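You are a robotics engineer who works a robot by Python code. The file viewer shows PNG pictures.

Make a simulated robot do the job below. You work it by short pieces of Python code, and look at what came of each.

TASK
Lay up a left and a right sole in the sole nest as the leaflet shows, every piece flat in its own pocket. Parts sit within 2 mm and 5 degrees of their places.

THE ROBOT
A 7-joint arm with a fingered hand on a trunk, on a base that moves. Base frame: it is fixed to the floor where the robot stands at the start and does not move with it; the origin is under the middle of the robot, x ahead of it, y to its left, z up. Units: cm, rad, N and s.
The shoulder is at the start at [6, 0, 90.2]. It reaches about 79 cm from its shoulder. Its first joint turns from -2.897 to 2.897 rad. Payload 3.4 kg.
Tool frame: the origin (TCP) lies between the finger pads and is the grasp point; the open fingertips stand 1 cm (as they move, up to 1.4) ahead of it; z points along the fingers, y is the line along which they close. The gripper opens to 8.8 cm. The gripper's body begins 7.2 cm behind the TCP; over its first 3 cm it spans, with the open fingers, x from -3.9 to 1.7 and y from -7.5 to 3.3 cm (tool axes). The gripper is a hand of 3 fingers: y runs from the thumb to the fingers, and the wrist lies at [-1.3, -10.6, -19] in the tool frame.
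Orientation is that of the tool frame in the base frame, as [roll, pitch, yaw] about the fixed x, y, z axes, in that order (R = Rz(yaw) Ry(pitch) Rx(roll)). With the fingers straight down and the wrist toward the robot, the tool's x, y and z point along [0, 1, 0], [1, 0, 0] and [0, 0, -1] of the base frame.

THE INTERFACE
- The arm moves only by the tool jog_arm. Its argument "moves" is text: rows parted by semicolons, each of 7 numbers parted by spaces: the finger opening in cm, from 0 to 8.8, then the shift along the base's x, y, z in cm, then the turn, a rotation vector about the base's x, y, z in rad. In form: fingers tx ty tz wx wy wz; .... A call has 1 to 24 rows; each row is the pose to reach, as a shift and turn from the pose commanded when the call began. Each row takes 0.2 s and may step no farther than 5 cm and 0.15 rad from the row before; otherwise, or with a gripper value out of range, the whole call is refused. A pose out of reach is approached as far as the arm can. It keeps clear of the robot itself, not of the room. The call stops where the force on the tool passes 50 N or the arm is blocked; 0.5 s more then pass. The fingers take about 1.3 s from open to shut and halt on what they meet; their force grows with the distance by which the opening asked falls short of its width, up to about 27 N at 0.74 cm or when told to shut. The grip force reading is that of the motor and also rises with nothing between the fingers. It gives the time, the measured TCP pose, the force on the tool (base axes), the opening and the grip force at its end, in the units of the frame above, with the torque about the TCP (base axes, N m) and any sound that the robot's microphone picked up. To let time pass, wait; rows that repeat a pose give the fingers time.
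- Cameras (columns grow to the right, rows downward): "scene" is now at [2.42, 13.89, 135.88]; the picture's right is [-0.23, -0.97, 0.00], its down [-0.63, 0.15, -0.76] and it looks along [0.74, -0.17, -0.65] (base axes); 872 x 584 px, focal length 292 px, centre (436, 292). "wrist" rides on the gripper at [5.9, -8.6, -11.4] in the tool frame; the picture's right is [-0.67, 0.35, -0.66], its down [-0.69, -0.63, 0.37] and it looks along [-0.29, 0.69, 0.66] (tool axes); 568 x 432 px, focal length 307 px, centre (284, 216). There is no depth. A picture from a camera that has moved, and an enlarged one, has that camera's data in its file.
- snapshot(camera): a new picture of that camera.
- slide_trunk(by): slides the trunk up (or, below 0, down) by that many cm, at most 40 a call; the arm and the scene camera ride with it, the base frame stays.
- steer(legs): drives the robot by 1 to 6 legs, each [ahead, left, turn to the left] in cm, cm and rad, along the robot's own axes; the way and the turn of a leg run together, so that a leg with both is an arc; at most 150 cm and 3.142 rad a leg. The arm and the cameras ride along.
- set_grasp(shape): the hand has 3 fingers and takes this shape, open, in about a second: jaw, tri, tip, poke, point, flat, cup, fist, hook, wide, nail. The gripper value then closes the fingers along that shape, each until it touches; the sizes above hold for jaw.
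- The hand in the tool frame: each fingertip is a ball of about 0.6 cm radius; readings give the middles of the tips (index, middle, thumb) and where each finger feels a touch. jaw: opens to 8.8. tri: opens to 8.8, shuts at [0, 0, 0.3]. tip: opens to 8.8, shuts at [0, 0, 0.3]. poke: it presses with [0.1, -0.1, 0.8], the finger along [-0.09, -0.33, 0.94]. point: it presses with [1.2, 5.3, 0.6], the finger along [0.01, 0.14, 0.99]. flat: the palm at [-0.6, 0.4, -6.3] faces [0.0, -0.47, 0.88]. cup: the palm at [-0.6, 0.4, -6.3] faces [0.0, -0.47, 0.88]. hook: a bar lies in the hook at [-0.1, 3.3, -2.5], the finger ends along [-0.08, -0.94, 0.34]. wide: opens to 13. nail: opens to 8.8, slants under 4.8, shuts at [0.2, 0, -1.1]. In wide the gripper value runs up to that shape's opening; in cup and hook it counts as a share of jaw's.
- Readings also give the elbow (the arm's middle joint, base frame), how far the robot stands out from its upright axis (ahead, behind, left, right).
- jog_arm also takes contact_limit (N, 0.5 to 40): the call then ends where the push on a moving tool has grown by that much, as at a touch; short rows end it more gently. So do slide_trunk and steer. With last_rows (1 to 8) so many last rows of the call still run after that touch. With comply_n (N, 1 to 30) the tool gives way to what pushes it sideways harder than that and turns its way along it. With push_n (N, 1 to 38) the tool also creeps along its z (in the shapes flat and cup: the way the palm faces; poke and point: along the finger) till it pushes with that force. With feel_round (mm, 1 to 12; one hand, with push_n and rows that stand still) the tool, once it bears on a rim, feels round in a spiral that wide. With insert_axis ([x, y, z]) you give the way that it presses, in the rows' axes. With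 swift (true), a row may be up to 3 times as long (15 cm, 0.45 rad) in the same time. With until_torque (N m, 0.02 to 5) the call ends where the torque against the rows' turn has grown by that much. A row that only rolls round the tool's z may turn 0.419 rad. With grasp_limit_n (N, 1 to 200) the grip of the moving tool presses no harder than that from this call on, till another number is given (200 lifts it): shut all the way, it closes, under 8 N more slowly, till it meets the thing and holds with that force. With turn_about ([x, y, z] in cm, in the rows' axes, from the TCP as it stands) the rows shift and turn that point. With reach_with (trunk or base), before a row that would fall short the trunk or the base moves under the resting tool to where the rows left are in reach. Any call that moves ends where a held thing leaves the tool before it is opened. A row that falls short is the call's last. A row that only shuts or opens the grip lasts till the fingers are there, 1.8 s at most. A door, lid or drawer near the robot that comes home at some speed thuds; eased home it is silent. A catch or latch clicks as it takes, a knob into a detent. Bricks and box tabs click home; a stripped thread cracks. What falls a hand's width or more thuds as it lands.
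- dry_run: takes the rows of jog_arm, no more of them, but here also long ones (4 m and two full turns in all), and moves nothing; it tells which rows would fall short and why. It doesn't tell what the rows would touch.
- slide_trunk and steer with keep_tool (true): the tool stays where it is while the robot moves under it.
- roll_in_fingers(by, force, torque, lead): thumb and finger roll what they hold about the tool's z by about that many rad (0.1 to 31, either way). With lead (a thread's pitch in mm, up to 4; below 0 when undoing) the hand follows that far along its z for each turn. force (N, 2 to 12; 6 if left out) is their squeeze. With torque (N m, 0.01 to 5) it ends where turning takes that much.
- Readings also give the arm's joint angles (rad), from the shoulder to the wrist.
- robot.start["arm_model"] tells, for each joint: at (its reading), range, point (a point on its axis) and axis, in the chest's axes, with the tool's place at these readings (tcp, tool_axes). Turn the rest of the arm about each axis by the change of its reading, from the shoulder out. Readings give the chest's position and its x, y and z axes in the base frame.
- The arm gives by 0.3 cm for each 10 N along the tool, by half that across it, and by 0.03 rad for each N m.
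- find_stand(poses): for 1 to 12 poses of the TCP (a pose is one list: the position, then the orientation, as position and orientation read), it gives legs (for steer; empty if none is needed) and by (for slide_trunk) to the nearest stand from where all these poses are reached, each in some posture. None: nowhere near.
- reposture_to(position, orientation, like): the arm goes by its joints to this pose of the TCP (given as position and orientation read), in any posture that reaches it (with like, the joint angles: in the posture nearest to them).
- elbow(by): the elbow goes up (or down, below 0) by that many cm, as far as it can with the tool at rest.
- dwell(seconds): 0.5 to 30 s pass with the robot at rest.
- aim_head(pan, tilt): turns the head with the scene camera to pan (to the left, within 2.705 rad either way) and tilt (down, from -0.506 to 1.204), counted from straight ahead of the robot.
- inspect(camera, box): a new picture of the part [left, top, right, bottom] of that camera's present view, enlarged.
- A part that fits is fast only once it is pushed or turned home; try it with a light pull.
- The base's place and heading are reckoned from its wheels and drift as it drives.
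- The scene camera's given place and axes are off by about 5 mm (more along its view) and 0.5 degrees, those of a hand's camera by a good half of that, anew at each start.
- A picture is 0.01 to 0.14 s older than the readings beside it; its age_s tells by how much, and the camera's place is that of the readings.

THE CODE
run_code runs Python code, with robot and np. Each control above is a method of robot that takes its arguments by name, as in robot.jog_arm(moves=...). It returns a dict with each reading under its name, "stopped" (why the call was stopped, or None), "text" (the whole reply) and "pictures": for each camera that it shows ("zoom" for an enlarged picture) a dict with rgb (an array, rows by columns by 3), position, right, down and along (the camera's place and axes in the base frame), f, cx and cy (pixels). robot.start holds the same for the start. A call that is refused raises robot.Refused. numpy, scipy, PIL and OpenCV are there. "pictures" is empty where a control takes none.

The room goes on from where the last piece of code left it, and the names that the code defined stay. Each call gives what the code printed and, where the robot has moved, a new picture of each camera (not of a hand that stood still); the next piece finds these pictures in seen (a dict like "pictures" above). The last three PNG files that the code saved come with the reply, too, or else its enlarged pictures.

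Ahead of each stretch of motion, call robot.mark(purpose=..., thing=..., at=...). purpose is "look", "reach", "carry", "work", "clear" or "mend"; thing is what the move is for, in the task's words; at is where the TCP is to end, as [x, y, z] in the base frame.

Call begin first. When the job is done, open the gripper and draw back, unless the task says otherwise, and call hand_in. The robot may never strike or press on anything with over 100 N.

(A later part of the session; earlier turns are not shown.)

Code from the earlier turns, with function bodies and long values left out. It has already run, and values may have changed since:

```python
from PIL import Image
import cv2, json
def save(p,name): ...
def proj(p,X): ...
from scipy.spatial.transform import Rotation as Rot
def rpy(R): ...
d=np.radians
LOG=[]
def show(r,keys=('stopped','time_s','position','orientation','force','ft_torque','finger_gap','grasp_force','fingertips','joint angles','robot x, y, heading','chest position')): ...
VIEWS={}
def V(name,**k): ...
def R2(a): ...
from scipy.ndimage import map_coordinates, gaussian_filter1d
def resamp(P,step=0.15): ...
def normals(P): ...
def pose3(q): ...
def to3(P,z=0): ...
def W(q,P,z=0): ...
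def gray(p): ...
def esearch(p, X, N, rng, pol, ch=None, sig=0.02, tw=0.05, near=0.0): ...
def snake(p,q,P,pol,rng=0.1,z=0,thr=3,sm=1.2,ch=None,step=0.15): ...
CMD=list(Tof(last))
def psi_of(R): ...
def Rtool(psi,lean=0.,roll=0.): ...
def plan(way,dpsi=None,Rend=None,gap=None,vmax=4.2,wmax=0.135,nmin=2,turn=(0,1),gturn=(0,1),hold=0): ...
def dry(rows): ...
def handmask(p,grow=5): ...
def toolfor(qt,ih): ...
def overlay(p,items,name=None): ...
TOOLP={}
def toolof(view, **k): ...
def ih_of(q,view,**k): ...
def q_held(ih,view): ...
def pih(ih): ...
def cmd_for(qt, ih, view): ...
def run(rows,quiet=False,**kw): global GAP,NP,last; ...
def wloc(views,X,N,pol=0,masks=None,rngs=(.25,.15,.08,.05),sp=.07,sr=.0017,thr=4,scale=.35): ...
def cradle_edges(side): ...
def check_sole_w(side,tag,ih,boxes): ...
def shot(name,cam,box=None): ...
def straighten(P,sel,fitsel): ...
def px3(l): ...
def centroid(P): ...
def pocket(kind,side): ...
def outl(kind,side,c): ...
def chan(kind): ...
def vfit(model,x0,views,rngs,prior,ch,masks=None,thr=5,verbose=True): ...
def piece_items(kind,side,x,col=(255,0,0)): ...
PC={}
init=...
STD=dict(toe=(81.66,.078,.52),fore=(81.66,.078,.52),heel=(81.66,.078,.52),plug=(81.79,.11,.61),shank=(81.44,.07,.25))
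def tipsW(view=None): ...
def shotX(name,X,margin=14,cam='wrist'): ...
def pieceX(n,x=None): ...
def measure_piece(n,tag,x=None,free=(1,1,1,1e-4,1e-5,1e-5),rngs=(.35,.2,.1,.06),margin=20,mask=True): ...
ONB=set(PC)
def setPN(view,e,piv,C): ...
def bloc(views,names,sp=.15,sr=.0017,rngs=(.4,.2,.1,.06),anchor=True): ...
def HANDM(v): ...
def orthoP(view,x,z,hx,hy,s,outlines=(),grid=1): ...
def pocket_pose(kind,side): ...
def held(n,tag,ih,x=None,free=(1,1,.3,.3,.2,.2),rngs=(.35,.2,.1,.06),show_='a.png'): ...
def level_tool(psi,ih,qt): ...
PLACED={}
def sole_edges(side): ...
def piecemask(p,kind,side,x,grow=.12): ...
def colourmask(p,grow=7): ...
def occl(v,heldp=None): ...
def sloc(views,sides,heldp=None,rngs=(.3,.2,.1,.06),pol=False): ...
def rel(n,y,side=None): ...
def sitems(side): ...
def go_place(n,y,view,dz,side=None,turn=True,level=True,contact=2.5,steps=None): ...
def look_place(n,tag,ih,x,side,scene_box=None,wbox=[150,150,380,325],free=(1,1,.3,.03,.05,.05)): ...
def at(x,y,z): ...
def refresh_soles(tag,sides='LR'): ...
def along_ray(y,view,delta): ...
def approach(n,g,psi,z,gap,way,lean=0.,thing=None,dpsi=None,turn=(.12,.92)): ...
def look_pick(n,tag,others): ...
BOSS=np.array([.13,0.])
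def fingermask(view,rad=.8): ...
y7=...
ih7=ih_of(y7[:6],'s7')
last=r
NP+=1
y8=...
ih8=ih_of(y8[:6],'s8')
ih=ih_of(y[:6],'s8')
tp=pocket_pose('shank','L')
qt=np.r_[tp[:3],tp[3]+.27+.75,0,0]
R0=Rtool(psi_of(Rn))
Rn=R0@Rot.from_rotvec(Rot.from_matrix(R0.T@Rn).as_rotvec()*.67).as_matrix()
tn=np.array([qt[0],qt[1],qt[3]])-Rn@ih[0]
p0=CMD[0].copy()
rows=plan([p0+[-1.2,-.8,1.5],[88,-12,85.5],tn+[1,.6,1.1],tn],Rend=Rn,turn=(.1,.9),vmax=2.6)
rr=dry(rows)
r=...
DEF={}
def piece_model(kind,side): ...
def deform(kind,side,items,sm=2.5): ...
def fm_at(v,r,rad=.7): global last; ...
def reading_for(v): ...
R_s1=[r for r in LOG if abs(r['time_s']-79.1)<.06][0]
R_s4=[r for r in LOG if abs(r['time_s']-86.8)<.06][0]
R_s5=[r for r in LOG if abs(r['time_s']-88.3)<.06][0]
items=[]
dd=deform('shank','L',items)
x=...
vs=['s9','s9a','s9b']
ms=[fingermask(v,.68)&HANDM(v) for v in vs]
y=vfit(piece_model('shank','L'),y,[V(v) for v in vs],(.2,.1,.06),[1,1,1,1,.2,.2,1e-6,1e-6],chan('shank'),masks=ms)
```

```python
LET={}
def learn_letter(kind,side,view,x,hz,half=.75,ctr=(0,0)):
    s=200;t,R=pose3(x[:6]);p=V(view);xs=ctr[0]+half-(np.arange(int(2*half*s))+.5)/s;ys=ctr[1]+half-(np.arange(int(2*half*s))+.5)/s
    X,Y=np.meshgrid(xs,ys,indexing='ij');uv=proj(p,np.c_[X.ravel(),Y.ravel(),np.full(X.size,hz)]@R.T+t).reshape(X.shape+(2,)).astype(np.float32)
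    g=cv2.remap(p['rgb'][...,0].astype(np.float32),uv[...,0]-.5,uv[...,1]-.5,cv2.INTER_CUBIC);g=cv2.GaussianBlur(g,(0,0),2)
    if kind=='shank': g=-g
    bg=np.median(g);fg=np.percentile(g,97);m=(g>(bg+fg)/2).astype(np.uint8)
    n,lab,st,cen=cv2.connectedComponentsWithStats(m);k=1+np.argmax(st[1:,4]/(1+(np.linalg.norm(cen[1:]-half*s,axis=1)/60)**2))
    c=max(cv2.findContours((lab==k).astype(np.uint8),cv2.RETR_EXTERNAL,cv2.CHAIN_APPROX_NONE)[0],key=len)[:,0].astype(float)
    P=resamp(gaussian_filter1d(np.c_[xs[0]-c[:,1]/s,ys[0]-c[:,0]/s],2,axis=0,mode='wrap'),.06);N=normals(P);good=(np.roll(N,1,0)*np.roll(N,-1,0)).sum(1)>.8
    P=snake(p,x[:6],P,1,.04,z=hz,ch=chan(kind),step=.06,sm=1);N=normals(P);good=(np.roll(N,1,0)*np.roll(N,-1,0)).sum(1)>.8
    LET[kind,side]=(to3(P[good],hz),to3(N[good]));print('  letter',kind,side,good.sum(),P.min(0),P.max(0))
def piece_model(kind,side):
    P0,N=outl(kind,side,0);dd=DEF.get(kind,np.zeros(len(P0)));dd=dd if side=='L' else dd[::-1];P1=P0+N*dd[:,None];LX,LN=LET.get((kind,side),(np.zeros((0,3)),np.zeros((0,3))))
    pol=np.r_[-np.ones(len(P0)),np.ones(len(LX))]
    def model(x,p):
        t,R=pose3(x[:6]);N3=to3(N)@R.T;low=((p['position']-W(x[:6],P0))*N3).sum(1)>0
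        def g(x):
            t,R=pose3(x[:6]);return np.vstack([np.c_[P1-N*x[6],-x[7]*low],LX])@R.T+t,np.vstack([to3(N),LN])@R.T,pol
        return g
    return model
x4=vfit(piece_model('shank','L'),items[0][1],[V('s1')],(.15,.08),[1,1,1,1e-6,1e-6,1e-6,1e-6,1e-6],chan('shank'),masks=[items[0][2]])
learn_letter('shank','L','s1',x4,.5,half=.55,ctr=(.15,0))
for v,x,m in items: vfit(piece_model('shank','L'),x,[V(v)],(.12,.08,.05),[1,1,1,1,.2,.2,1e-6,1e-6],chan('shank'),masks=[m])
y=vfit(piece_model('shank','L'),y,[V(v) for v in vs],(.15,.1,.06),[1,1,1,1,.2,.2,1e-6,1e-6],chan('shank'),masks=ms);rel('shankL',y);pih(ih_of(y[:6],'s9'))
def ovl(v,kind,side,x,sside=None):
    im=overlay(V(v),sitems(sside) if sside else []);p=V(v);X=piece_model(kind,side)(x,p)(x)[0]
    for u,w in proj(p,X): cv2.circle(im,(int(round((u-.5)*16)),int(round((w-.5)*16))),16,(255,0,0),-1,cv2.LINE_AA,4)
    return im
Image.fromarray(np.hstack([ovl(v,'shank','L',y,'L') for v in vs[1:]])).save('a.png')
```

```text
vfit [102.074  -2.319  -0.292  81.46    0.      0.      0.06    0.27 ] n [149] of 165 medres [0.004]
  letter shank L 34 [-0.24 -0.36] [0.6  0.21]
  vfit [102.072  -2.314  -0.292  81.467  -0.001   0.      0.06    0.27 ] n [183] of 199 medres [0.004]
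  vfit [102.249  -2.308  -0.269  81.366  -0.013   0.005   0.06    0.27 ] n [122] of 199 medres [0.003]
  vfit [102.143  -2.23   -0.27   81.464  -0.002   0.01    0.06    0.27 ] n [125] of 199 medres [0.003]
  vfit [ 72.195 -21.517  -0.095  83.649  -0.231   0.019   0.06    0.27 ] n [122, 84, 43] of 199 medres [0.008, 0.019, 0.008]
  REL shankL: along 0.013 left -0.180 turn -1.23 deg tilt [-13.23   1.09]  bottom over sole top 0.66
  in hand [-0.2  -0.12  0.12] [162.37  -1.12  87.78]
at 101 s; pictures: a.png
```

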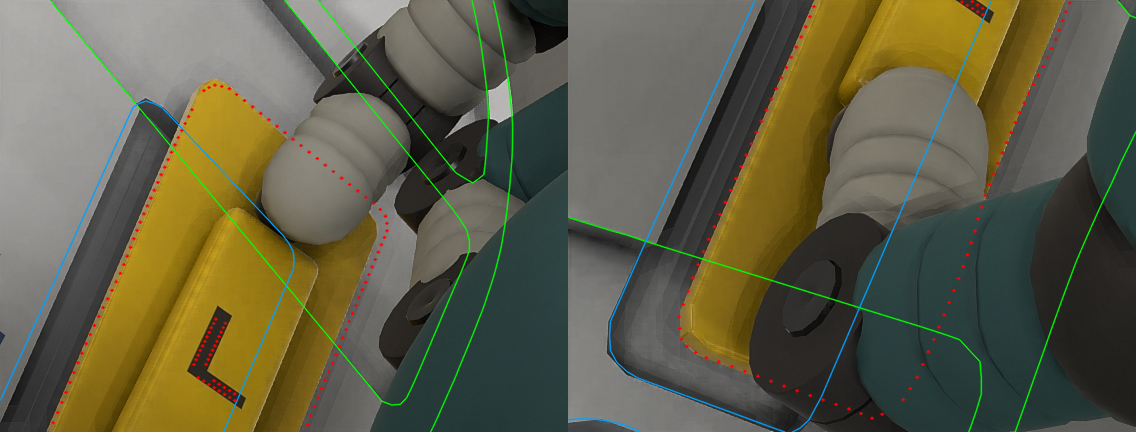

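```python
def lchan(kind):
    def f(p):
        im=p['rgb'].astype(np.float32);r,g,b=im[...,0],im[...,1],im[...,2]
        if kind in('toe','fore'): return (b-r)
        if kind=='shank': return ((r+2*g)/3-b)
        if kind=='plug': return r-b
        return -40*np.log(np.maximum(r,1)+10)
    return f
del LET['shank','L']
def learn_letter2(kind,side,view,x,hz,**k):
    global chan
    c0=chan;chan=lchan
    try: learn_letter(kind,side,view,x,hz,**k)
    finally: chan=c0
learn_letter2('shank','L','s1',x4,.5,half=.55,ctr=(.15,0))
res=[]
for rx in (-.2,-.1,0,.1,.2):
    x=np.r_[72.1,-21.47,-.104,83.76,rx,.035,.06,.27]
    x=vfit(piece_model('shank','L'),x,[V(v) for v in vs],(.25,.15),[1,1,1,1,1e-6,.2,1e-6,1e-6],lchan('shank'),masks=ms,verbose=False)
    x=vfit(piece_model('shank','L'),x,[V(v) for v in vs],(.1,.06),[1,1,1,1,1e-6,.2,1e-6,1e-6],lchan('shank'),masks=ms)
    x=vfit(piece_model('shank','L'),x,[V(v) for v in vs],(.1,.06),[1,1,1,1,.3,.2,1e-6,1e-6],lchan('shank'),masks=ms);res.append(x);pih(ih_of(x[:6],'s9'))
```

```text
letter shank L 34 [-0.27 -0.39] [0.61 0.24]
  vfit [ 72.189 -21.511  -0.092  83.656  -0.2     0.02    0.06    0.27 ] n [122, 84, 44] of 199 medres [0.009, 0.013, 0.008]
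  vfit [ 72.194 -21.515  -0.091  83.655  -0.231   0.018   0.06    0.27 ] n [121, 84, 43] of 199 medres [0.006, 0.01, 0.006]
  in hand [-0.19 -0.12  0.11] [162.39  -1.09  87.59]
  vfit [ 72.062 -21.444  -0.102  83.821  -0.1     0.041   0.06    0.27 ] n [123, 73, 45] of 199 medres [0.009, 0.012, 0.007]
  vfit [ 72.193 -21.513  -0.091  83.657  -0.231   0.018   0.06    0.27 ] n [121, 84, 43] of 199 medres [0.006, 0.01, 0.006]
  in hand [-0.19 -0.12  0.11] [162.39  -1.11  87.6 ]
  vfit [ 71.884 -21.331  -0.118  84.066  -0.      0.068   0.06    0.27 ] n [101, 64, 47] of 199 medres [0.008, 0.013, 0.009]
  vfit [ 72.12  -21.476  -0.097  83.752  -0.162   0.032   0.06    0.27 ] n [121, 63, 45] of 199 medres [0.007, 0.01, 0.006]
  in hand [-0.16 -0.19  0.02] [166.2   -2.17  88.09]
  vfit [ 71.645 -21.171  -0.14   84.385   0.1     0.101   0.06    0.27 ] n [99, 59, 46] of 199 medres [0.008, 0.013, 0.009]
  vfit [ 72.032 -21.426  -0.104  83.866  -0.092   0.046   0.06    0.27 ] n [101, 63, 45] of 199 medres [0.007, 0.011, 0.006]
  in hand [-0.11 -0.29 -0.1 ] [170.13  -3.28  88.62]
  vfit [ 71.299 -20.939  -0.172  84.844   0.2     0.141   0.06    0.27 ] n [94, 56, 44] of 199 medres [0.007, 0.013, 0.008]
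  vfit [ 71.971 -21.386  -0.11   83.949  -0.057   0.058   0.06    0.27 ] n [101, 63, 46] of 199 medres [0.007, 0.01, 0.006]
  in hand [-0.07 -0.35 -0.18] [171.98  -4.11  89.01]
at 101 s; pictures: none, as the robot has not moved
```

```python
y=res[2].copy();ih=ih_of(y[:6],'s9');CMD[0]=toolof('s9')[0].copy();tp=pocket_pose('shank','L')
qt=np.r_[tp[:2]+R2(tp[2])@[0,.02],tp[2],y[3]-.45,y[4]*.6,0.]
tn,Rn=cmd_for(qt,ih,'s9');print(tn-CMD[0],np.degrees(Rot.from_matrix(Rn@CMD[1].T).as_rotvec()))
r=run(plan([tn],Rend=Rn,nmin=3))
def look_shank(tag,side,ih,y,zprior=.02):
    shot(tag+'f','wrist');shot(tag+'z','wrist',[130,130,390,328]);shot(tag+'a','wrist',[235,200,345,284]);shot(tag+'b','wrist',[200,275,310,359])
    x=y.copy();x[:6]=q_held(ih,tag+'f');sloc([tag+'f',tag+'z'],side,('shank',side,x));x[:6]=q_held(ih,tag+'f')
    vs=[tag+'z',tag+'a',tag+'b'];ms=[fingermask(v,.68)&HANDM(v) for v in vs]
    x=vfit(piece_model('shank',side),x,[V(v) for v in vs],(.2,.1,.06),[1,1,1,zprior,.2,.2,1e-6,1e-6],lchan('shank'),masks=ms);rel('shank'+side,x);ih=ih_of(x[:6],tag+'z');pih(ih)
    Image.fromarray(np.hstack([ovl(v,'shank',side,x,side) for v in vs[1:]])).save('a.png');save(VIEWS[tag+'z']['p'],'b.png');return x,ih
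y,ih=look_shank('s10','L',ih,y,.01)
```

```text
[ 0.07  0.16 -0.44] [ 3.74 -1.65  1.44]
stopped=None; time_s=101.6; position=[72.47, -21.23, 83.28]; orientation=[3.096, -0.144, 1.471]; force=[0.3, -0.4, 0.0]; ft_torque=[-0.01, -0.01, -0.01]; finger_gap=3.07; grasp_force=4.8; fingertips=[[0.09, 2.16, -1.04], [-0.66, -0.19, -4.78], [0.09, -2.19, -1.12]]; joint angles=[0.92, 0.138, -0.784, 2.059, 0.951, 1.037, -1.644]; robot x, y, heading=[44.13, 5.43, 0.43]; chest position=[44.12, 5.37, 90.17]
   meas-cmd [ 0.06 -0.04 -0.07] [ 1.33 -4.91  5.8 ] elbow [54.06, 3.01, 115.66] touch [[-0.26, 1.79, -0.54], None, [-0.18, -1.82, -0.47]]
  fit [-0.     0.005  0.006 -0.     0.    -0.   ] n [341, 295] of 728 medres [0.004, 0.003]
  sloc s10f [-0.07 -0.02  0.01] [-0.28  0.29 -0.13]
  vfit [ 72.252 -21.378  -0.066  83.19   -0.174  -0.021   0.06    0.27 ] n [108, 83, 43] of 199 medres [0.006, 0.009, 0.006]
  REL shankL: along 0.060 left -0.037 turn 0.42 deg tilt [-9.96 -1.2 ]  bottom over sole top 0.20
  in hand [-0.19 -0.12  0.11] [162.01  -1.1   87.62]
at 102 s; pictures: scene, wrist, a.png, b.png
```

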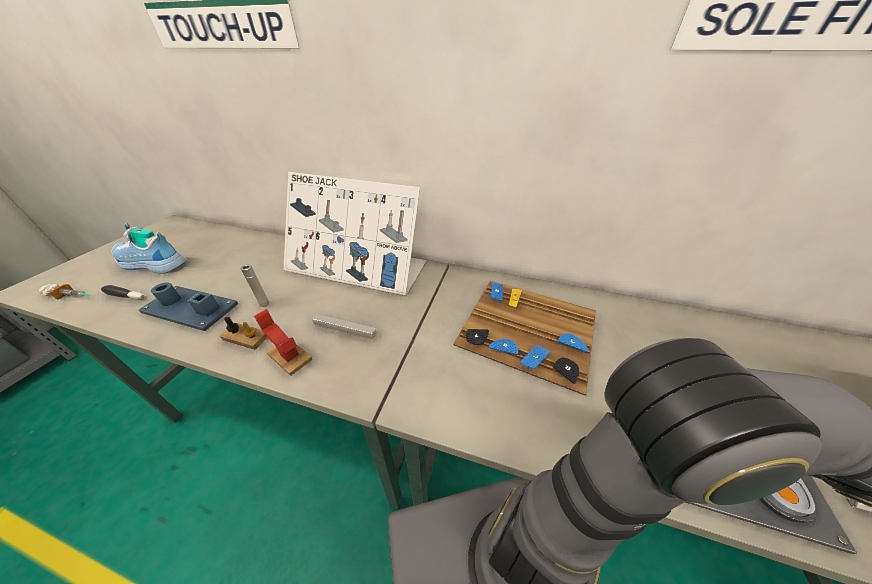

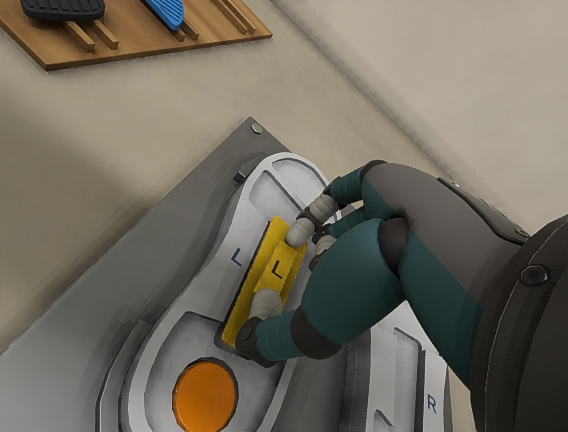

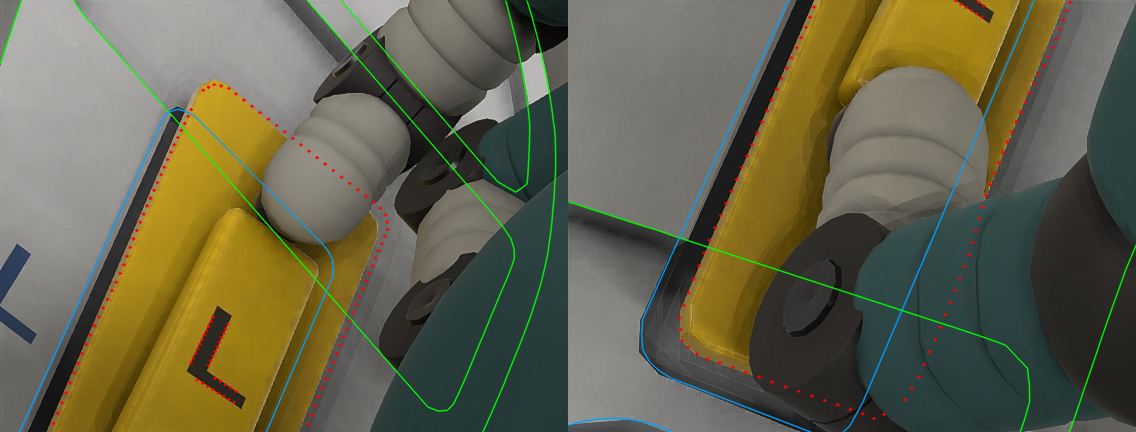

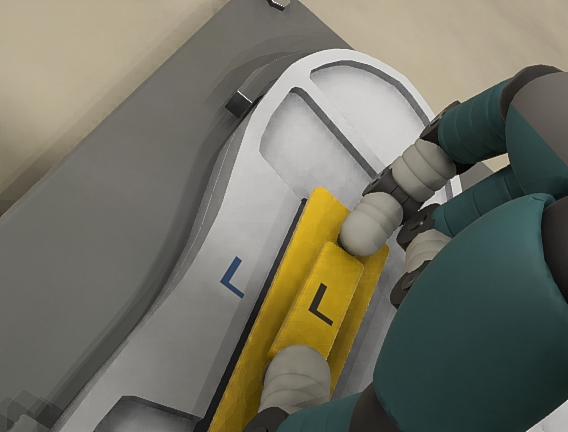

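```python
def tightmask(v,rad=.62): return fingermask(v,rad)&handmask(V(v),9)
vs=['s10z','s10a','s10b'];ms=[tightmask(v) for v in vs]
for rx in (-.15,-.05,.03):
    x=y.copy();x[4]=rx
    x=vfit(piece_model('shank','L'),x,[V(v) for v in vs],(.25,.15),[1,1,1,1,1e-6,.2,1e-6,1e-6],lchan('shank'),masks=ms,verbose=False)
    x=vfit(piece_model('shank','L'),x,[V(v) for v in vs],(.15,.1,.06),[1,1,1,1,.3,.2,1e-6,1e-6],lchan('shank'),masks=ms);rel('shankL',x);pih(ih_of(x[:6],'s10z'))
ims=[ovl(v,'shank','L',x,'L') for v in vs[1:]]
Image.fromarray(np.vstack([np.hstack(ims),np.hstack([(VIEWS[v]['p']['rgb']*(.4+.6*m[...,None])).astype(np.uint8) for v,m in zip(vs[1:],ms[1:])])])).save('a.png')
```

```text
vfit [ 72.435 -21.462  -0.062  82.951  -0.126  -0.028   0.06    0.27 ] n [144, 112, 53] of 199 medres [0.006, 0.009, 0.007]
  REL shankL: along 0.249 left -0.108 turn 0.63 deg tilt [-7.22 -1.61]  bottom over sole top -0.04
  in hand [-0.29  0.06  0.35] [164.78  -0.92  87.41]
  vfit [ 72.435 -21.462  -0.062  82.951  -0.126  -0.028   0.06    0.27 ] n [144, 112, 53] of 199 medres [0.006, 0.009, 0.007]
  REL shankL: along 0.248 left -0.108 turn 0.63 deg tilt [-7.21 -1.61]  bottom over sole top -0.04
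  in hand [-0.29  0.06  0.35] [164.78  -0.92  87.41]
  vfit [ 72.435 -21.462  -0.062  82.951  -0.126  -0.028   0.06    0.27 ] n [144, 112, 53] of 199 medres [0.006, 0.009, 0.007]
  REL shankL: along 0.248 left -0.108 turn 0.63 deg tilt [-7.21 -1.61]  bottom over sole top -0.04
  in hand [-0.29  0.06  0.35] [164.78  -0.92  87.42]
at 102 s; pictures: a.png
```

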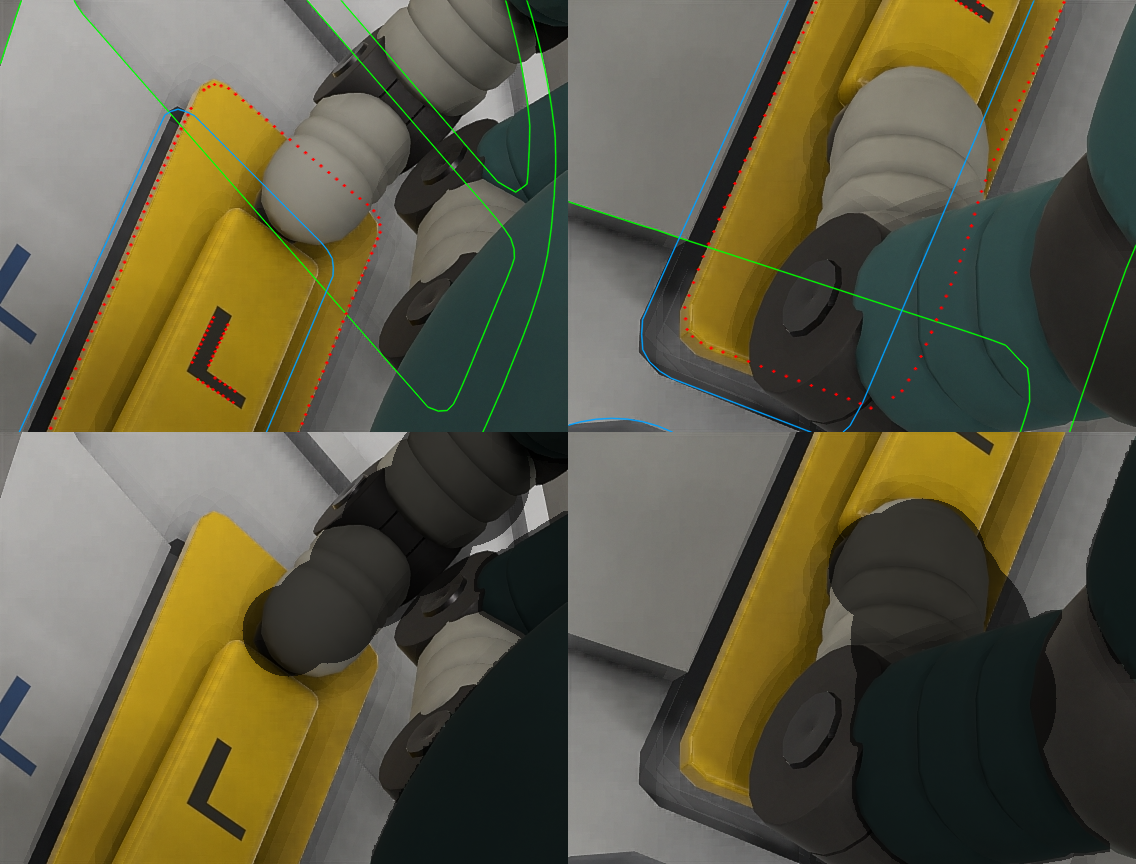

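```python
CMD[0]=toolof('s10z')[0].copy();p0=CMD[0].copy();R=CMD[1].copy()
r=run([(0.,p0+[-.02,0,-dz],R) for dz in (.2,.4,.55,.7,.85,1.0,1.1)],contact_limit=2);print(CMD[0]-p0)
shot('s11z','wrist',[130,130,390,328]);shot('s11a','wrist',[235,200,345,284]);shot('s11b','wrist',[200,275,310,359])
Image.fromarray(np.hstack([VIEWS[v]['p']['rgb'] for v in ('s11a','s11b')])).save('a.png')
```

```text
STOPPED stopped in row 7: the force on the tool changed by as much as was asked; the commanded pose now lies on the row's line, as far along as the tool got
stopped=stopped in row 7: the force on the tool changed by as much as was asked; the commanded pose now lies on the row's line, as far along as the tool got; time_s=103.8; position=[72.44, -21.23, 82.25]; orientation=[3.096, -0.147, 1.473]; force=[-0.7, -0.6, 1.7]; ft_torque=[0.01, 0.01, 0.01]; finger_gap=3.12; grasp_force=5.4; fingertips=[[0.09, 2.03, -1.18], [-0.66, -0.19, -4.78], [0.01, -2.16, -1.18]]; joint angles=[0.929, 0.162, -0.78, 2.07, 0.981, 1.031, -1.679]; robot x, y, heading=[44.13, 5.43, 0.43]; chest position=[44.1, 5.37, 90.17]
touch [[-0.18, 1.8, -0.63], None, [-0.23, -1.82, -0.56]]
[-0.02  0.   -1.08]
at 104 s; pictures: scene, wrist, a.png
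```

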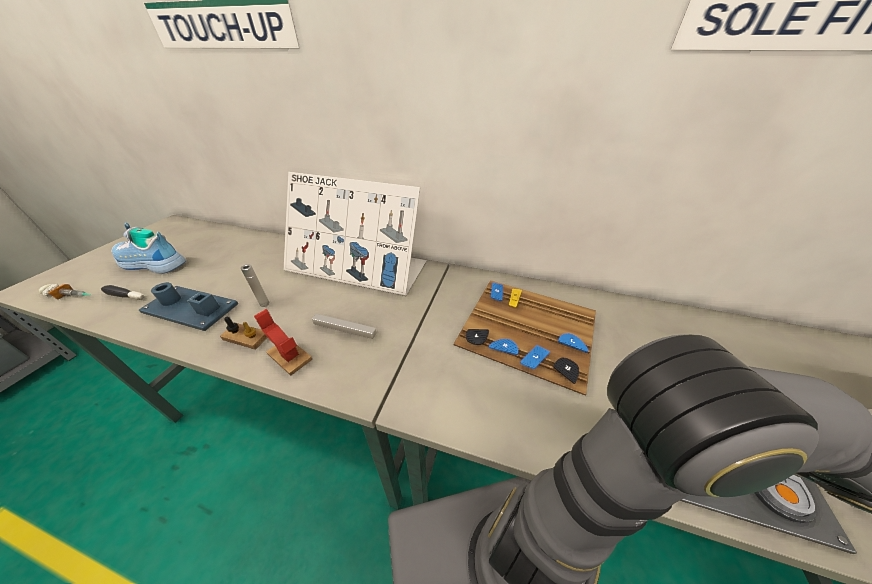

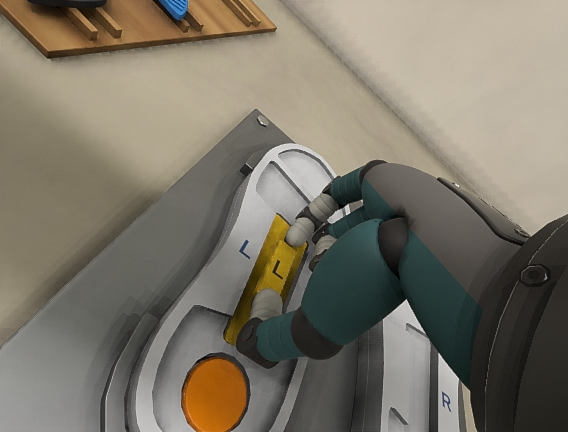

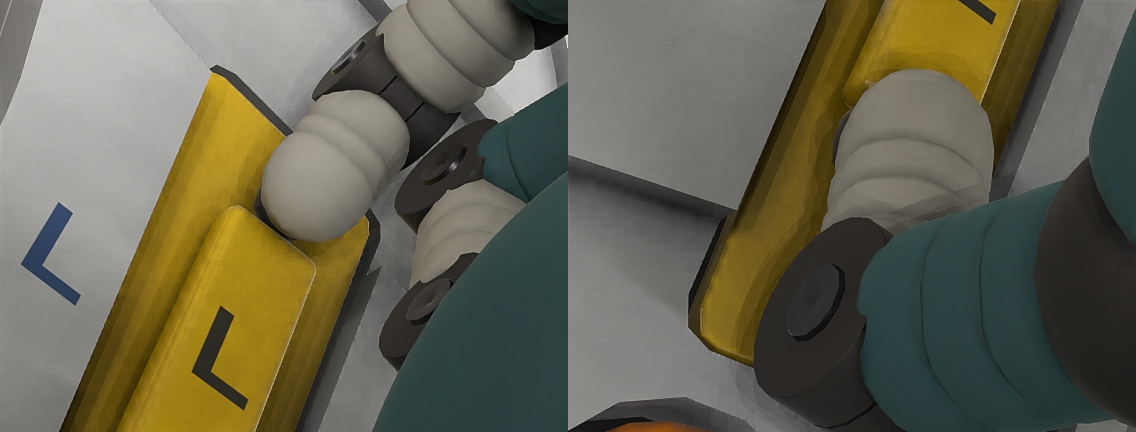

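```python
robot.mark(purpose='clear',thing='left shank',at=[float(CMD[0][0]),float(CMD[0][1]),84.5])
p0=CMD[0]+[0,0,.03];R=CMD[1].copy()
r=run([(4.3,p0,R),(4.4,p0+[0,0,.7],R),(4.4,p0+[0,0,2],R)])
shot('s12f','wrist');shot('s12z','wrist',[130,170,370,353]);save(VIEWS['s12z']['p'],'a.png')
tp=pocket_pose('shank','L');x=np.r_[tp[:3],tp[3]-.32,0,0,.06,.27];PLACED['shank','L']=x;ONB.discard('shankL')
sloc(['s12f','s12z'],'L');CMD[0]=toolof('s12z')[0].copy()
save(dict(rgb=ovl('s12z','shank','L',x,'L')),'b.png')
```

```text
stopped=None; time_s=105.7; position=[72.17, -21.02, 84.14]; orientation=[3.096, -0.144, 1.474]; force=[-0.1, 0.6, 0.5]; ft_torque=[-0.01, -0.01, 0.0]; finger_gap=4.37; grasp_force=0.1; fingertips=[[0.0, 2.9, -1.03], [-0.69, -0.3, -4.0], [-0.01, -2.93, -1.2]]; joint angles=[0.916, 0.115, -0.787, 2.047, 0.92, 1.049, -1.611]; robot x, y, heading=[44.13, 5.43, 0.43]; chest position=[44.11, 5.37, 90.17]
   meas-cmd [-0.19  0.2  -0.14] [ 1.33 -4.91  8.8 ] elbow [52.99, 3.03, 115.8] touch None
  fit [-0.     0.003  0.002 -0.     0.    -0.   ] n [335, 200] of 728 medres [0.005, 0.003]
  sloc s12f [-0.05 -0.09 -0.01] [-0.03 -2.21 -9.26]
at 106 s; pictures: scene, wrist, a.png, b.png
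```

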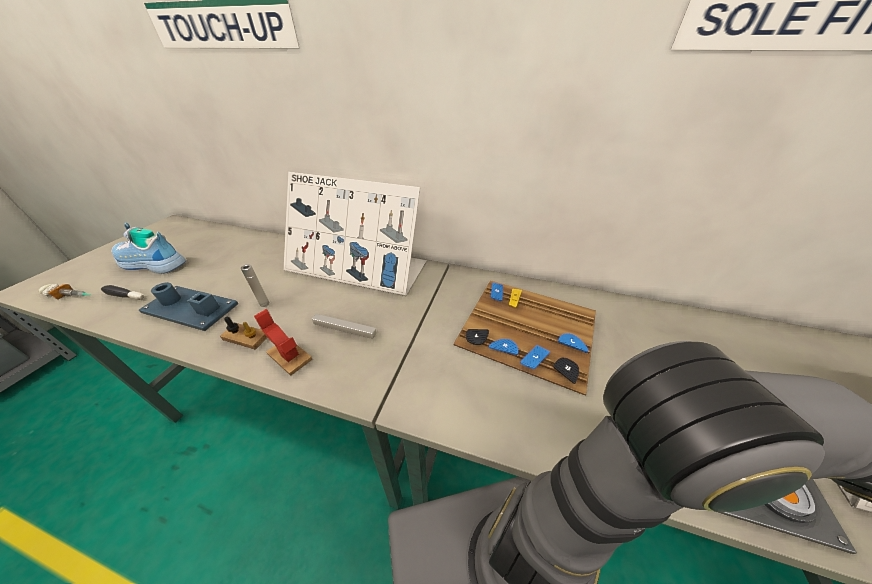

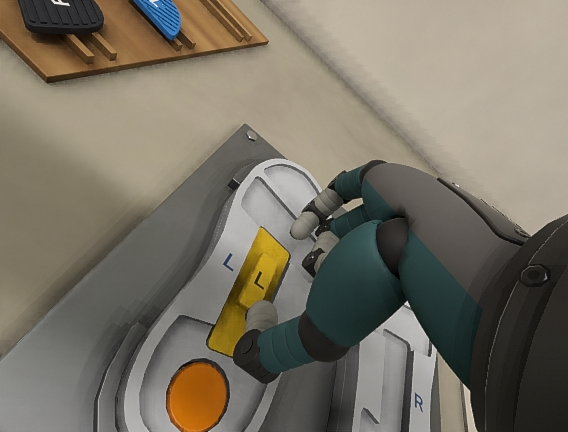

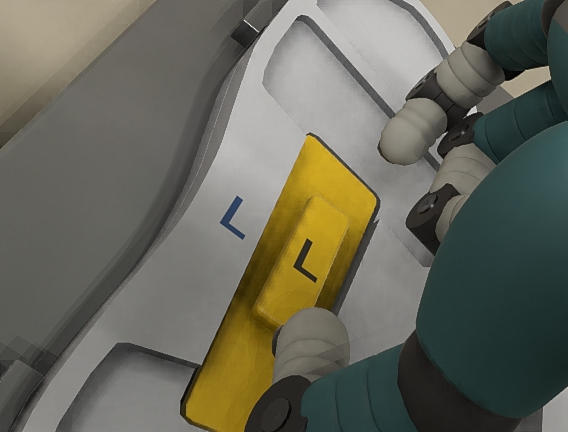

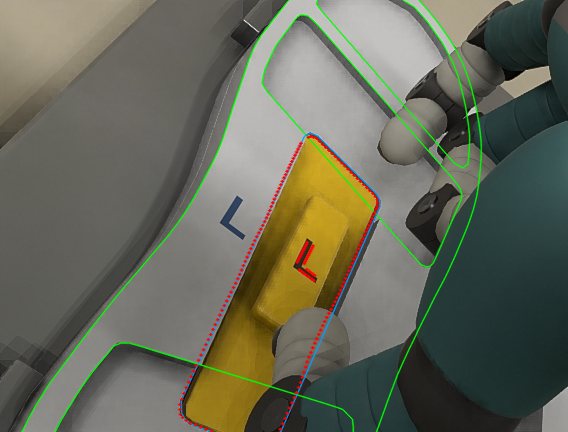

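```python
DEF.pop('shank');LETL=LET.pop(('shank','L'))
PC['shankR'][3],PC['shankR'][6],PC['shankR'][7]=STD['shank'];PC['shankR'][:3]=[105.26,9.33,-.170]
def look_pick(n,tag,others=None):
    k,s=init[n][:2];x=PC[n].copy();shot(tag+'f','wrist');shotX(tag,pieceX(n),20)
    y=vfit(piece_model(k,s),x,[V(tag)],(.5,.35,.2,.1,.06),[1,1,1,1e-6,1e-6,1e-6,1e-6,1e-6],chan(k),masks=[tightmask(tag,.72)])
    t,Rt=toolof(tag);print('  piece minus known',y[:2]-x[:2],np.degrees(y[2]-x[2]).round(2),'tool',t,'cmd',CMD[0]);CMD[0]=t.copy()
    save(dict(rgb=ovl(tag,k,s,y)),'a.png');return y
r=approach('shankR',BOSS,PC['shankR'][2]+d(1.8),83.3,4.4,[[89,-6,86.5]],thing='right shank')
if r: y=look_pick('shankR','t1');refresh_soles('t1s')
```

```text
rows 19
DRY every row is in reach
fingertips at the last pose, as now bent (base frame): [[108.3, 9.0, 84.3], [105.2, 8.8, 87.3], [102.7, 9.8, 84.5]]
stopped=None; time_s=109.9; position=[105.55, 9.37, 83.21]; orientation=[-3.141, 0.0, 1.442]; force=[-0.3, 0.1, 0.2]; ft_torque=[-0.01, -0.01, 0.03]; finger_gap=4.37; grasp_force=0.1; fingertips=[[0.0, 2.9, -1.03], [-0.69, -0.3, -4.0], [-0.01, -2.93, -1.2]]; joint angles=[0.159, 0.513, -0.318, 1.485, 0.098, 0.525, 0.105]; robot x, y, heading=[44.13, 5.43, 0.43]; chest position=[44.22, 5.51, 90.21]
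   meas-cmd [ 0.16  0.06 -0.09] [0.08 0.59 9.79] elbow [65.2, 11.15, 111.12] touch None
  vfit [105.114   9.274  -0.169  81.46    0.     -0.      0.06    0.27 ] n [142] of 165 medres [0.009]
  piece minus known [-0.15 -0.06] 0.03 tool [105.48   9.33  83.27] cmd [105.39   9.31  83.3 ]
  bolts 3 res 0.19
  sole L moved [-0.03  0.04] 0.45 from nest [-0.04  0.06] -0.13
  sole R moved [-0.02 -0.  ] 0.23 from nest [-0.05  0.11] -0.02
at 110 s; pictures: scene, wrist, a.png
```

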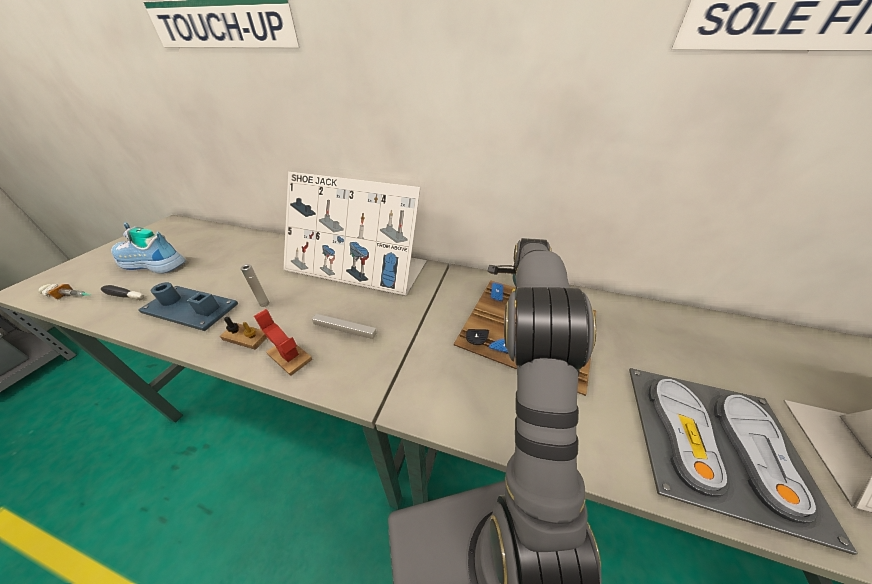

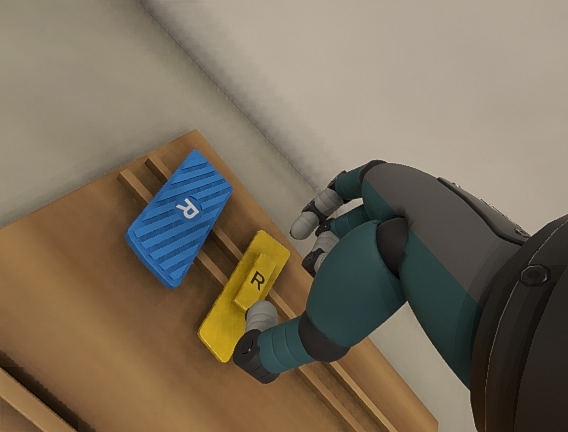

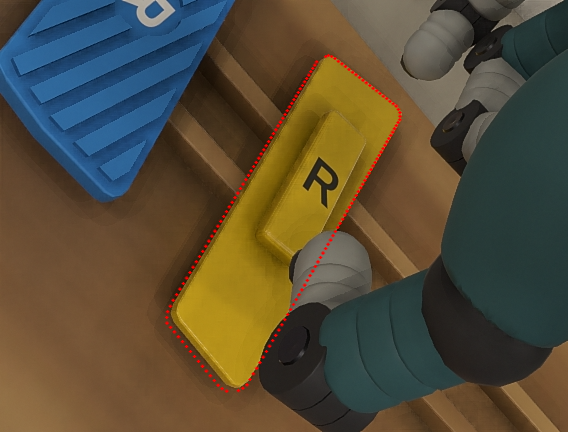

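```python
t,Rt=toolof('t1');dpsi=(y[2]+d(1.8))-psi_of(Rt);R=Rot.from_rotvec([0,0,dpsi]).as_matrix()@CMD[1]
c=W(y[:6],(BOSS+[.03,0])[None])[0];tg=np.r_[c[:2],0]-R@[-.05,-.04,0];print(tg,np.degrees(dpsi))
rows=[(4.4,np.r_[CMD[0][:2]+(tg[:2]-CMD[0][:2])*f,z],R) for f,z in ((.7,82.8),(1,82.2),(1,81.7),(1,81.45),(1,81.25),(1,81.1),(1,80.95),(1,80.8),(1,80.7))]
r=run(rows,contact_limit=2.5);print(CMD[0])
shot('t2z','wrist',[180,190,380,372]);shot('t2a','wrist',[235,200,345,284]);shot('t2b','wrist',[200,275,310,359]);R_t2=last
if r['stopped'] and r['position'][2]<81.45:
    p0=CMD[0].copy();r=run([(0.,p0,R)]*3,grasp_limit_n=5,push_n=2)
    shot('t3z','wrist',[180,190,380,372]);R_t3=last
    tp=pocket_pose('shank','R');robot.mark(purpose='carry',thing='right shank',at=[float(tp[0]),float(tp[1]),82.2])
    r=run([(0.,p0+[0,0,dz],R) for dz in (.3,.7,1.1,1.5)])
    shot('t4z','wrist',[180,190,380,372])
    Image.fromarray(np.hstack([VIEWS[v]['p']['rgb'] for v in ('t3z','t4z')])).save('a.png')
```

```text
[105.32   9.29   0.  ] -0.4744766125702096
STOPPED stopped in row 9: the force on the tool changed by as much as was asked; the commanded pose now lies on the row's line, as far along as the tool got
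stopped=stopped in row 9: the force on the tool changed by as much as was asked; the commanded pose now lies on the row's line, as far along as the tool got; time_s=112.2; position=[105.41, 9.36, 81.14]; orientation=[3.14, 0.0, 1.429]; force=[0.1, 0.6, 1.7]; ft_torque=[0.0, -0.02, 0.02]; finger_gap=4.39; grasp_force=0.1; fingertips=[[0.01, 2.79, -1.07], [-0.69, -0.3, -4.0], [0.03, -2.78, -1.17]]; joint angles=[0.147, 0.536, -0.325, 1.525, 0.096, 0.466, 0.129]; robot x, y, heading=[44.13, 5.43, 0.43]; chest position=[44.21, 5.51, 90.21]
touch [[0.26, 2.56, -0.35], None, [-0.28, -2.51, -0.42]]
[105.32   9.29  81.14]
stopped=None; time_s=113.8; position=[105.46, 9.32, 81.09]; orientation=[3.14, 0.0, 1.429]; force=[-0.3, 0.3, 3.0]; ft_torque=[-0.02, -0.01, 0.01]; finger_gap=3.13; grasp_force=5.1; fingertips=[[0.24, 2.15, -1.07], [-0.7, -0.32, -4.63], [0.19, -2.33, -1.17]]; joint angles=[0.15, 0.539, -0.323, 1.522, 0.098, 0.466, 0.126]; robot x, y, heading=[44.13, 5.43, 0.43]; chest position=[44.2, 5.5, 90.21]
   meas-cmd [ 0.14  0.03 -0.05] [-0.23 -1.58  5.07] elbow [65.45, 11.52, 110.99] touch [[0.2, 1.7, -0.83], None, [0.06, -1.87, -0.74]]
stopped=None; time_s=115.1; position=[105.48, 9.27, 82.49]; orientation=[3.141, 0.0, 1.429]; force=[0.2, 0.0, 0.5]; ft_torque=[0.01, -0.02, -0.01]; finger_gap=3.06; grasp_force=4.7; fingertips=[[0.2, 2.11, -1.07], [-0.71, -0.3, -4.66], [0.19, -2.33, -1.17]]; joint angles=[0.15, 0.52, -0.326, 1.503, 0.093, 0.503, 0.126]; robot x, y, heading=[44.13, 5.43, 0.43]; chest position=[44.22, 5.51, 90.21]
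   meas-cmd [ 0.16 -0.02 -0.15] [-0.09 -0.59  5.07] elbow [64.95, 11.23, 111.43] touch [[-0.09, 1.78, -0.56], None, [-0.01, -1.83, -0.75]]
at 115 s; pictures: scene, wrist, a.png
```

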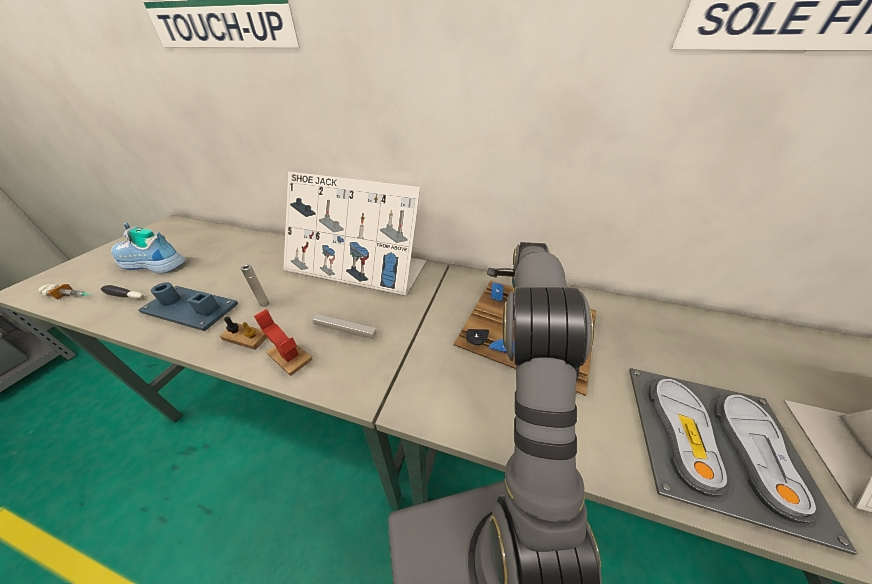

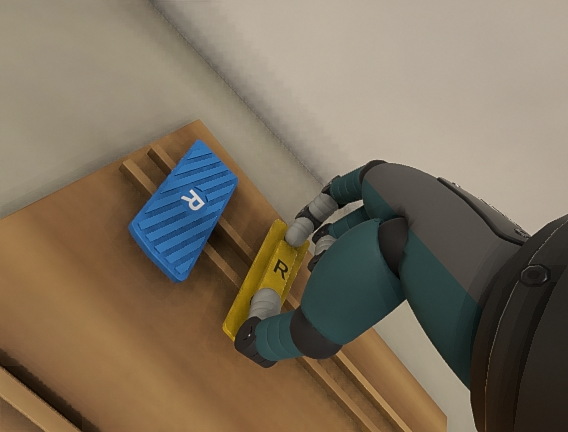

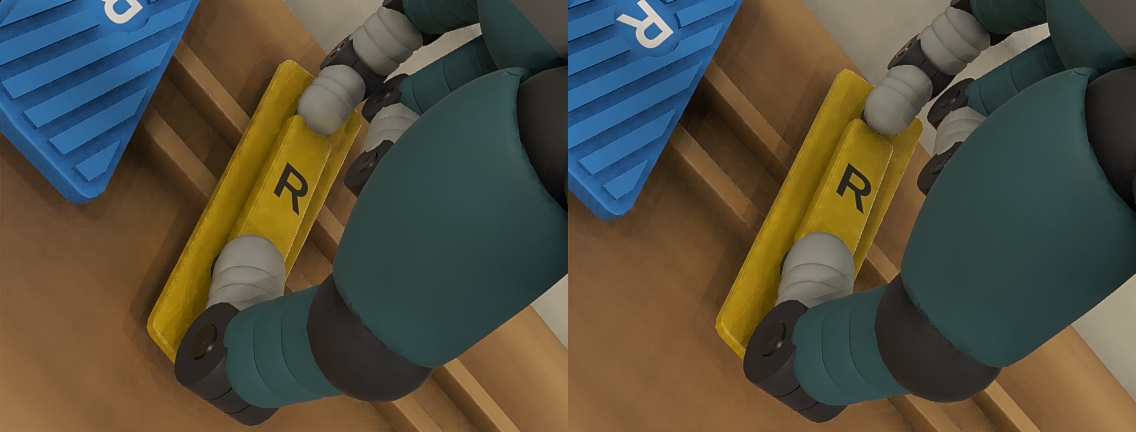

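```python
def tm_at(v,r,rad=.66):
    global last
    k=last;last=r;m=tightmask(v,rad);last=k;return m
def piece_model(kind,side):
    P0,N=outl(kind,side,0);dd=DEF.get((kind,side),np.zeros(len(P0)));P1=P0+N*dd[:,None];LX,LN=LET.get((kind,side),(np.zeros((0,3)),np.zeros((0,3))))
    pol=np.r_[-np.ones(len(P0)),np.ones(len(LX))]
    def model(x,p):
        t,R=pose3(x[:6]);N3=to3(N)@R.T;low=((p['position']-W(x[:6],P0))*N3).sum(1)>0
        def g(x):
            t,R=pose3(x[:6]);return np.vstack([np.c_[P1-N*x[6],-x[7]*low],LX])@R.T+t,np.vstack([to3(N),LN])@R.T,pol
        return g
    return model
def deform(kind,side,items,sm=2,ch=None):
    num=0;den=0;n=len(pocket(kind,side))
    for v,x,mask in items:
        p=V(v);X,N,pol=piece_model(kind,side)(x,p)(x);X,N,pol=X[:n],N[:n],pol[:n];o,s=esearch(p,X,N,.13,pol,ch or chan(kind),near=.3);uv=np.clip(proj(p,X).astype(int),0,[p['rgb'].shape[1]-1,p['rgb'].shape[0]-1]);w=(s>8)*mask[uv[:,1],uv[:,0]]*1.
        num=num+o*w;den=den+w
    dd=gaussian_filter1d(num,sm,mode='wrap')/(gaussian_filter1d(den,sm,mode='wrap')+.1);DEF[kind,side]=DEF.get((kind,side),0)+dd;return dd
vs=['t2z','t2a','t2b'];ms=[tm_at(v,R_t2) for v in vs]
x=y.copy();x[3]=toolof('t2z')[0][2]+.37
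x2=vfit(piece_model('shank','R'),x,[V(v) for v in vs],(.3,.15,.08),[1,1,1,1e-6,1e-6,1e-6,1e-6,1e-6],chan('shank'),masks=ms)
vfit(piece_model('shank','R'),x2,[V(v) for v in vs],(.15,.08),[1,1,1,1,.2,.2,1e-6,1e-6],chan('shank'),masks=ms)
print(deform('shank','R',[(v,x2,m) for v,m in zip(vs,ms)])[::6].round(3))
learn_letter('shank','R','t2z',x2,.5,half=.55,ctr=(.15,0))
vfit(piece_model('shank','R'),x2,[V(v) for v in vs],(.15,.08),[1,1,1,1,.2,.2,1e-6,1e-6],chan('shank'),masks=ms)
x3=vfit(piece_model('shank','R'),x2,[V('t3z')],(.25,.15,.08),[1,1,1,1,.2,.2,1e-6,1e-6],chan('shank'),masks=[tm_at('t3z',R_t3)]);ih3=ih_of(x3[:6],'t3z');pih(ih3)
x=x3.copy();x[:6]=q_held(ih3,'t4z');x[3]-=.2
y=vfit(piece_model('shank','R'),x,[V('t4z')],(.35,.25,.15,.08),[1,1,1,1,.2,.2,1e-6,1e-6],chan('shank'),masks=[tightmask('t4z',.66)]);ih=ih_of(y[:6],'t4z');pih(ih)
Image.fromarray(np.hstack([ovl('t2z','shank','R',x2),ovl('t4z','shank','R',y)])).save('a.png')
```

```text
vfit [105.211   9.378  -0.166  81.551   0.     -0.      0.06    0.27 ] n [126, 78, 44] of 165 medres [0.016, 0.024, 0.023]
  vfit [105.454   9.206  -0.168  81.269  -0.006  -0.007   0.06    0.27 ] n [126, 80, 52] of 165 medres [0.013, 0.008, 0.008]
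[-0.02 -0.   -0.01 -0.02 -0.03 -0.02 -0.03 -0.02 -0.01 -0.03 -0.01 -0.    0.   -0.05 -0.11 -0.03 -0.    0.    0.   -0.02 -0.05 -0.05 -0.04 -0.03
 -0.06 -0.04 -0.01 -0.01]
  letter shank R 41 [-0.16 -0.4 ] [0.62 0.3 ]
  vfit [105.229   9.368  -0.167  81.535  -0.      0.001   0.06    0.27 ] n [168, 121, 53] of 206 medres [0.008, 0.01, 0.009]
  vfit [104.986   9.404  -0.157  81.577   0.001   0.003   0.06    0.27 ] n [159] of 206 medres [0.005]
  in hand [ 0.02 -0.42 -0.44] [-179.97   -0.24   90.77]
  vfit [104.997   9.349  -0.167  82.862  -0.09    0.086   0.06    0.27 ] n [158] of 206 medres [0.006]
  in hand [-0.01 -0.4  -0.28] [174.09  -4.07  91.55]
at 115 s; pictures: a.png
```

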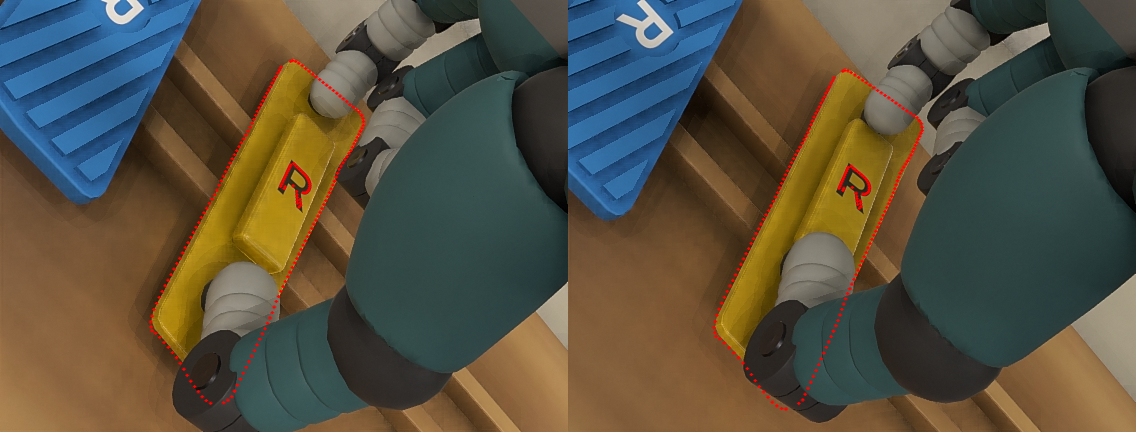

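```python
DEF.clear();LET.clear();x=x2.copy();x[6]=.08;x[3]=toolof('t2z')[0][2]+.3
x2=vfit(piece_model('shank','R'),x,[V(v) for v in vs],(.2,.15,.08),[1,1,1,1e-6,1e-6,1e-6,1e-6,1e-6],chan('shank'),masks=ms)
vfit(piece_model('shank','R'),x2,[V(v) for v in vs],(.15,.08),[1,1,1,1,.2,.2,1e-6,1e-6],chan('shank'),masks=ms)
learn_letter2('shank','R','t2z',x2,.5,half=.55,ctr=(.15,0))
x=y.copy();x[6]=.08
y=vfit(piece_model('shank','R'),x,[V('t4z')],(.2,.15,.08),[1,1,1,1,.2,.2,1e-6,1e-6],chan('shank'),masks=[tightmask('t4z',.66)]);ih=ih_of(y[:6],'t4z');pih(ih)
tp=pocket_pose('shank','R');psi=tp[2]+np.arctan2(ih[1][1,0],ih[1][0,0])-np.pi/2
Rn=Rtool(psi,d(-3)*0);Rn=Rot.from_rotvec(Rn[:,1]*d(4)).as_matrix()@Rn
tn=np.array([tp[0],tp[1],tp[3]+1.05])-Rn@np.array([-.08,-.25,0]);print(tn,np.degrees(psi),rpy(Rn))
p0=CMD[0].copy()
rows=plan([p0+[-1.2,-1,1.5],[88,-11,85.8],tn+[1,1,1.1],tn],Rend=Rn,turn=(.1,.9),vmax=3.2);print(len(rows));rr=dry(rows)
if 'every row' in rr['text']:
    r=run(rows)
def look_shank(tag,side,ih,y,zprior=1):
    shot(tag+'f','wrist');shot(tag+'z','wrist',[130,130,390,328]);shot(tag+'a','wrist',[235,200,345,284]);shot(tag+'b','wrist',[200,275,310,359])
    x=y.copy();x[:6]=q_held(ih,tag+'f');sloc([tag+'f',tag+'z'],side,('shank',side,x));x[:6]=q_held(ih,tag+'f')
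    vs=[tag+'z',tag+'a',tag+'b'];ms=[tightmask(v,.66) for v in vs]
    x=vfit(piece_model('shank',side),x,[V(v) for v in vs],(.35,.2,.1,.06),[1,1,1,zprior,.2,.2,1e-6,1e-6],chan('shank'),masks=ms);rel('shank'+side,x);ih=ih_of(x[:6],tag+'z');pih(ih)
    Image.fromarray(np.hstack([ovl(v,'shank',side,x,side) for v in vs[1:]])).save('a.png');return x,ih
y,ih=look_shank('t5','R',ih,y)
```

```text
vfit [105.307   9.338  -0.172  81.481   0.     -0.      0.08    0.27 ] n [128, 80, 53] of 165 medres [0.016, 0.009, 0.009]
  vfit [105.361   9.306  -0.175  81.43   -0.012   0.007   0.08    0.27 ] n [126, 80, 52] of 165 medres [0.013, 0.009, 0.008]
  letter shank R 39 [-0.23 -0.43] [0.6  0.32]
  vfit [105.14    9.279  -0.175  82.734  -0.106   0.092   0.08    0.27 ] n [156] of 204 medres [0.009]
  in hand [-0.06 -0.24 -0.15] [173.06  -4.15  92.01]
[ 71.31 -32.24  83.78] -5.759221800338708 [ 3.14 -0.07  1.47]
30
DRY every row is in reach
fingertips at the last pose, as now bent (base frame): [[73.5, -32.2, 84.7], [71.0, -33.1, 88.3], [69.1, -31.9, 84.9]]
stopped=None; time_s=122.1; position=[71.33, -32.24, 83.56]; orientation=[3.141, -0.071, 1.472]; force=[-0.2, -0.7, -0.4]; ft_torque=[-0.01, 0.01, 0.02]; finger_gap=2.94; grasp_force=5.1; fingertips=[[0.15, 2.16, -0.97], [-0.7, -0.16, -4.75], [0.18, -2.31, -1.14]]; joint angles=[1.283, 0.469, -0.586, 1.602, 0.981, 1.197, -1.658]; robot x, y, heading=[44.13, 5.43, 0.43]; chest position=[44.24, 5.3, 90.21]
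   meas-cmd [ 0.02  0.   -0.22] [ 1.12 -0.71  1.68] elbow [57.97, -4.06, 112.2] touch [[-0.28, 1.63, -0.46], None, [0.07, -1.84, -0.58]]
  fit [-0.001  0.     0.001  0.    -0.    -0.   ] n [370, 297] of 728 medres [0.004, 0.002]
  sloc t5f [-0.04  0.06  0.02] [ 0.17 -0.61 -1.37]
  vfit [ 71.108 -32.339  -0.168  83.632  -0.082   0.056   0.08    0.27 ] n [148, 116, 54] of 204 medres [0.019, 0.013, 0.015]
  REL shankR: along 0.057 left -0.036 turn -1.87 deg tilt [-4.7   3.18]  bottom over sole top 0.64
  in hand [-0.19 -0.19  0.09] [170.71  -2.07  94.1 ]
at 122 s; pictures: scene, wrist, a.png
```

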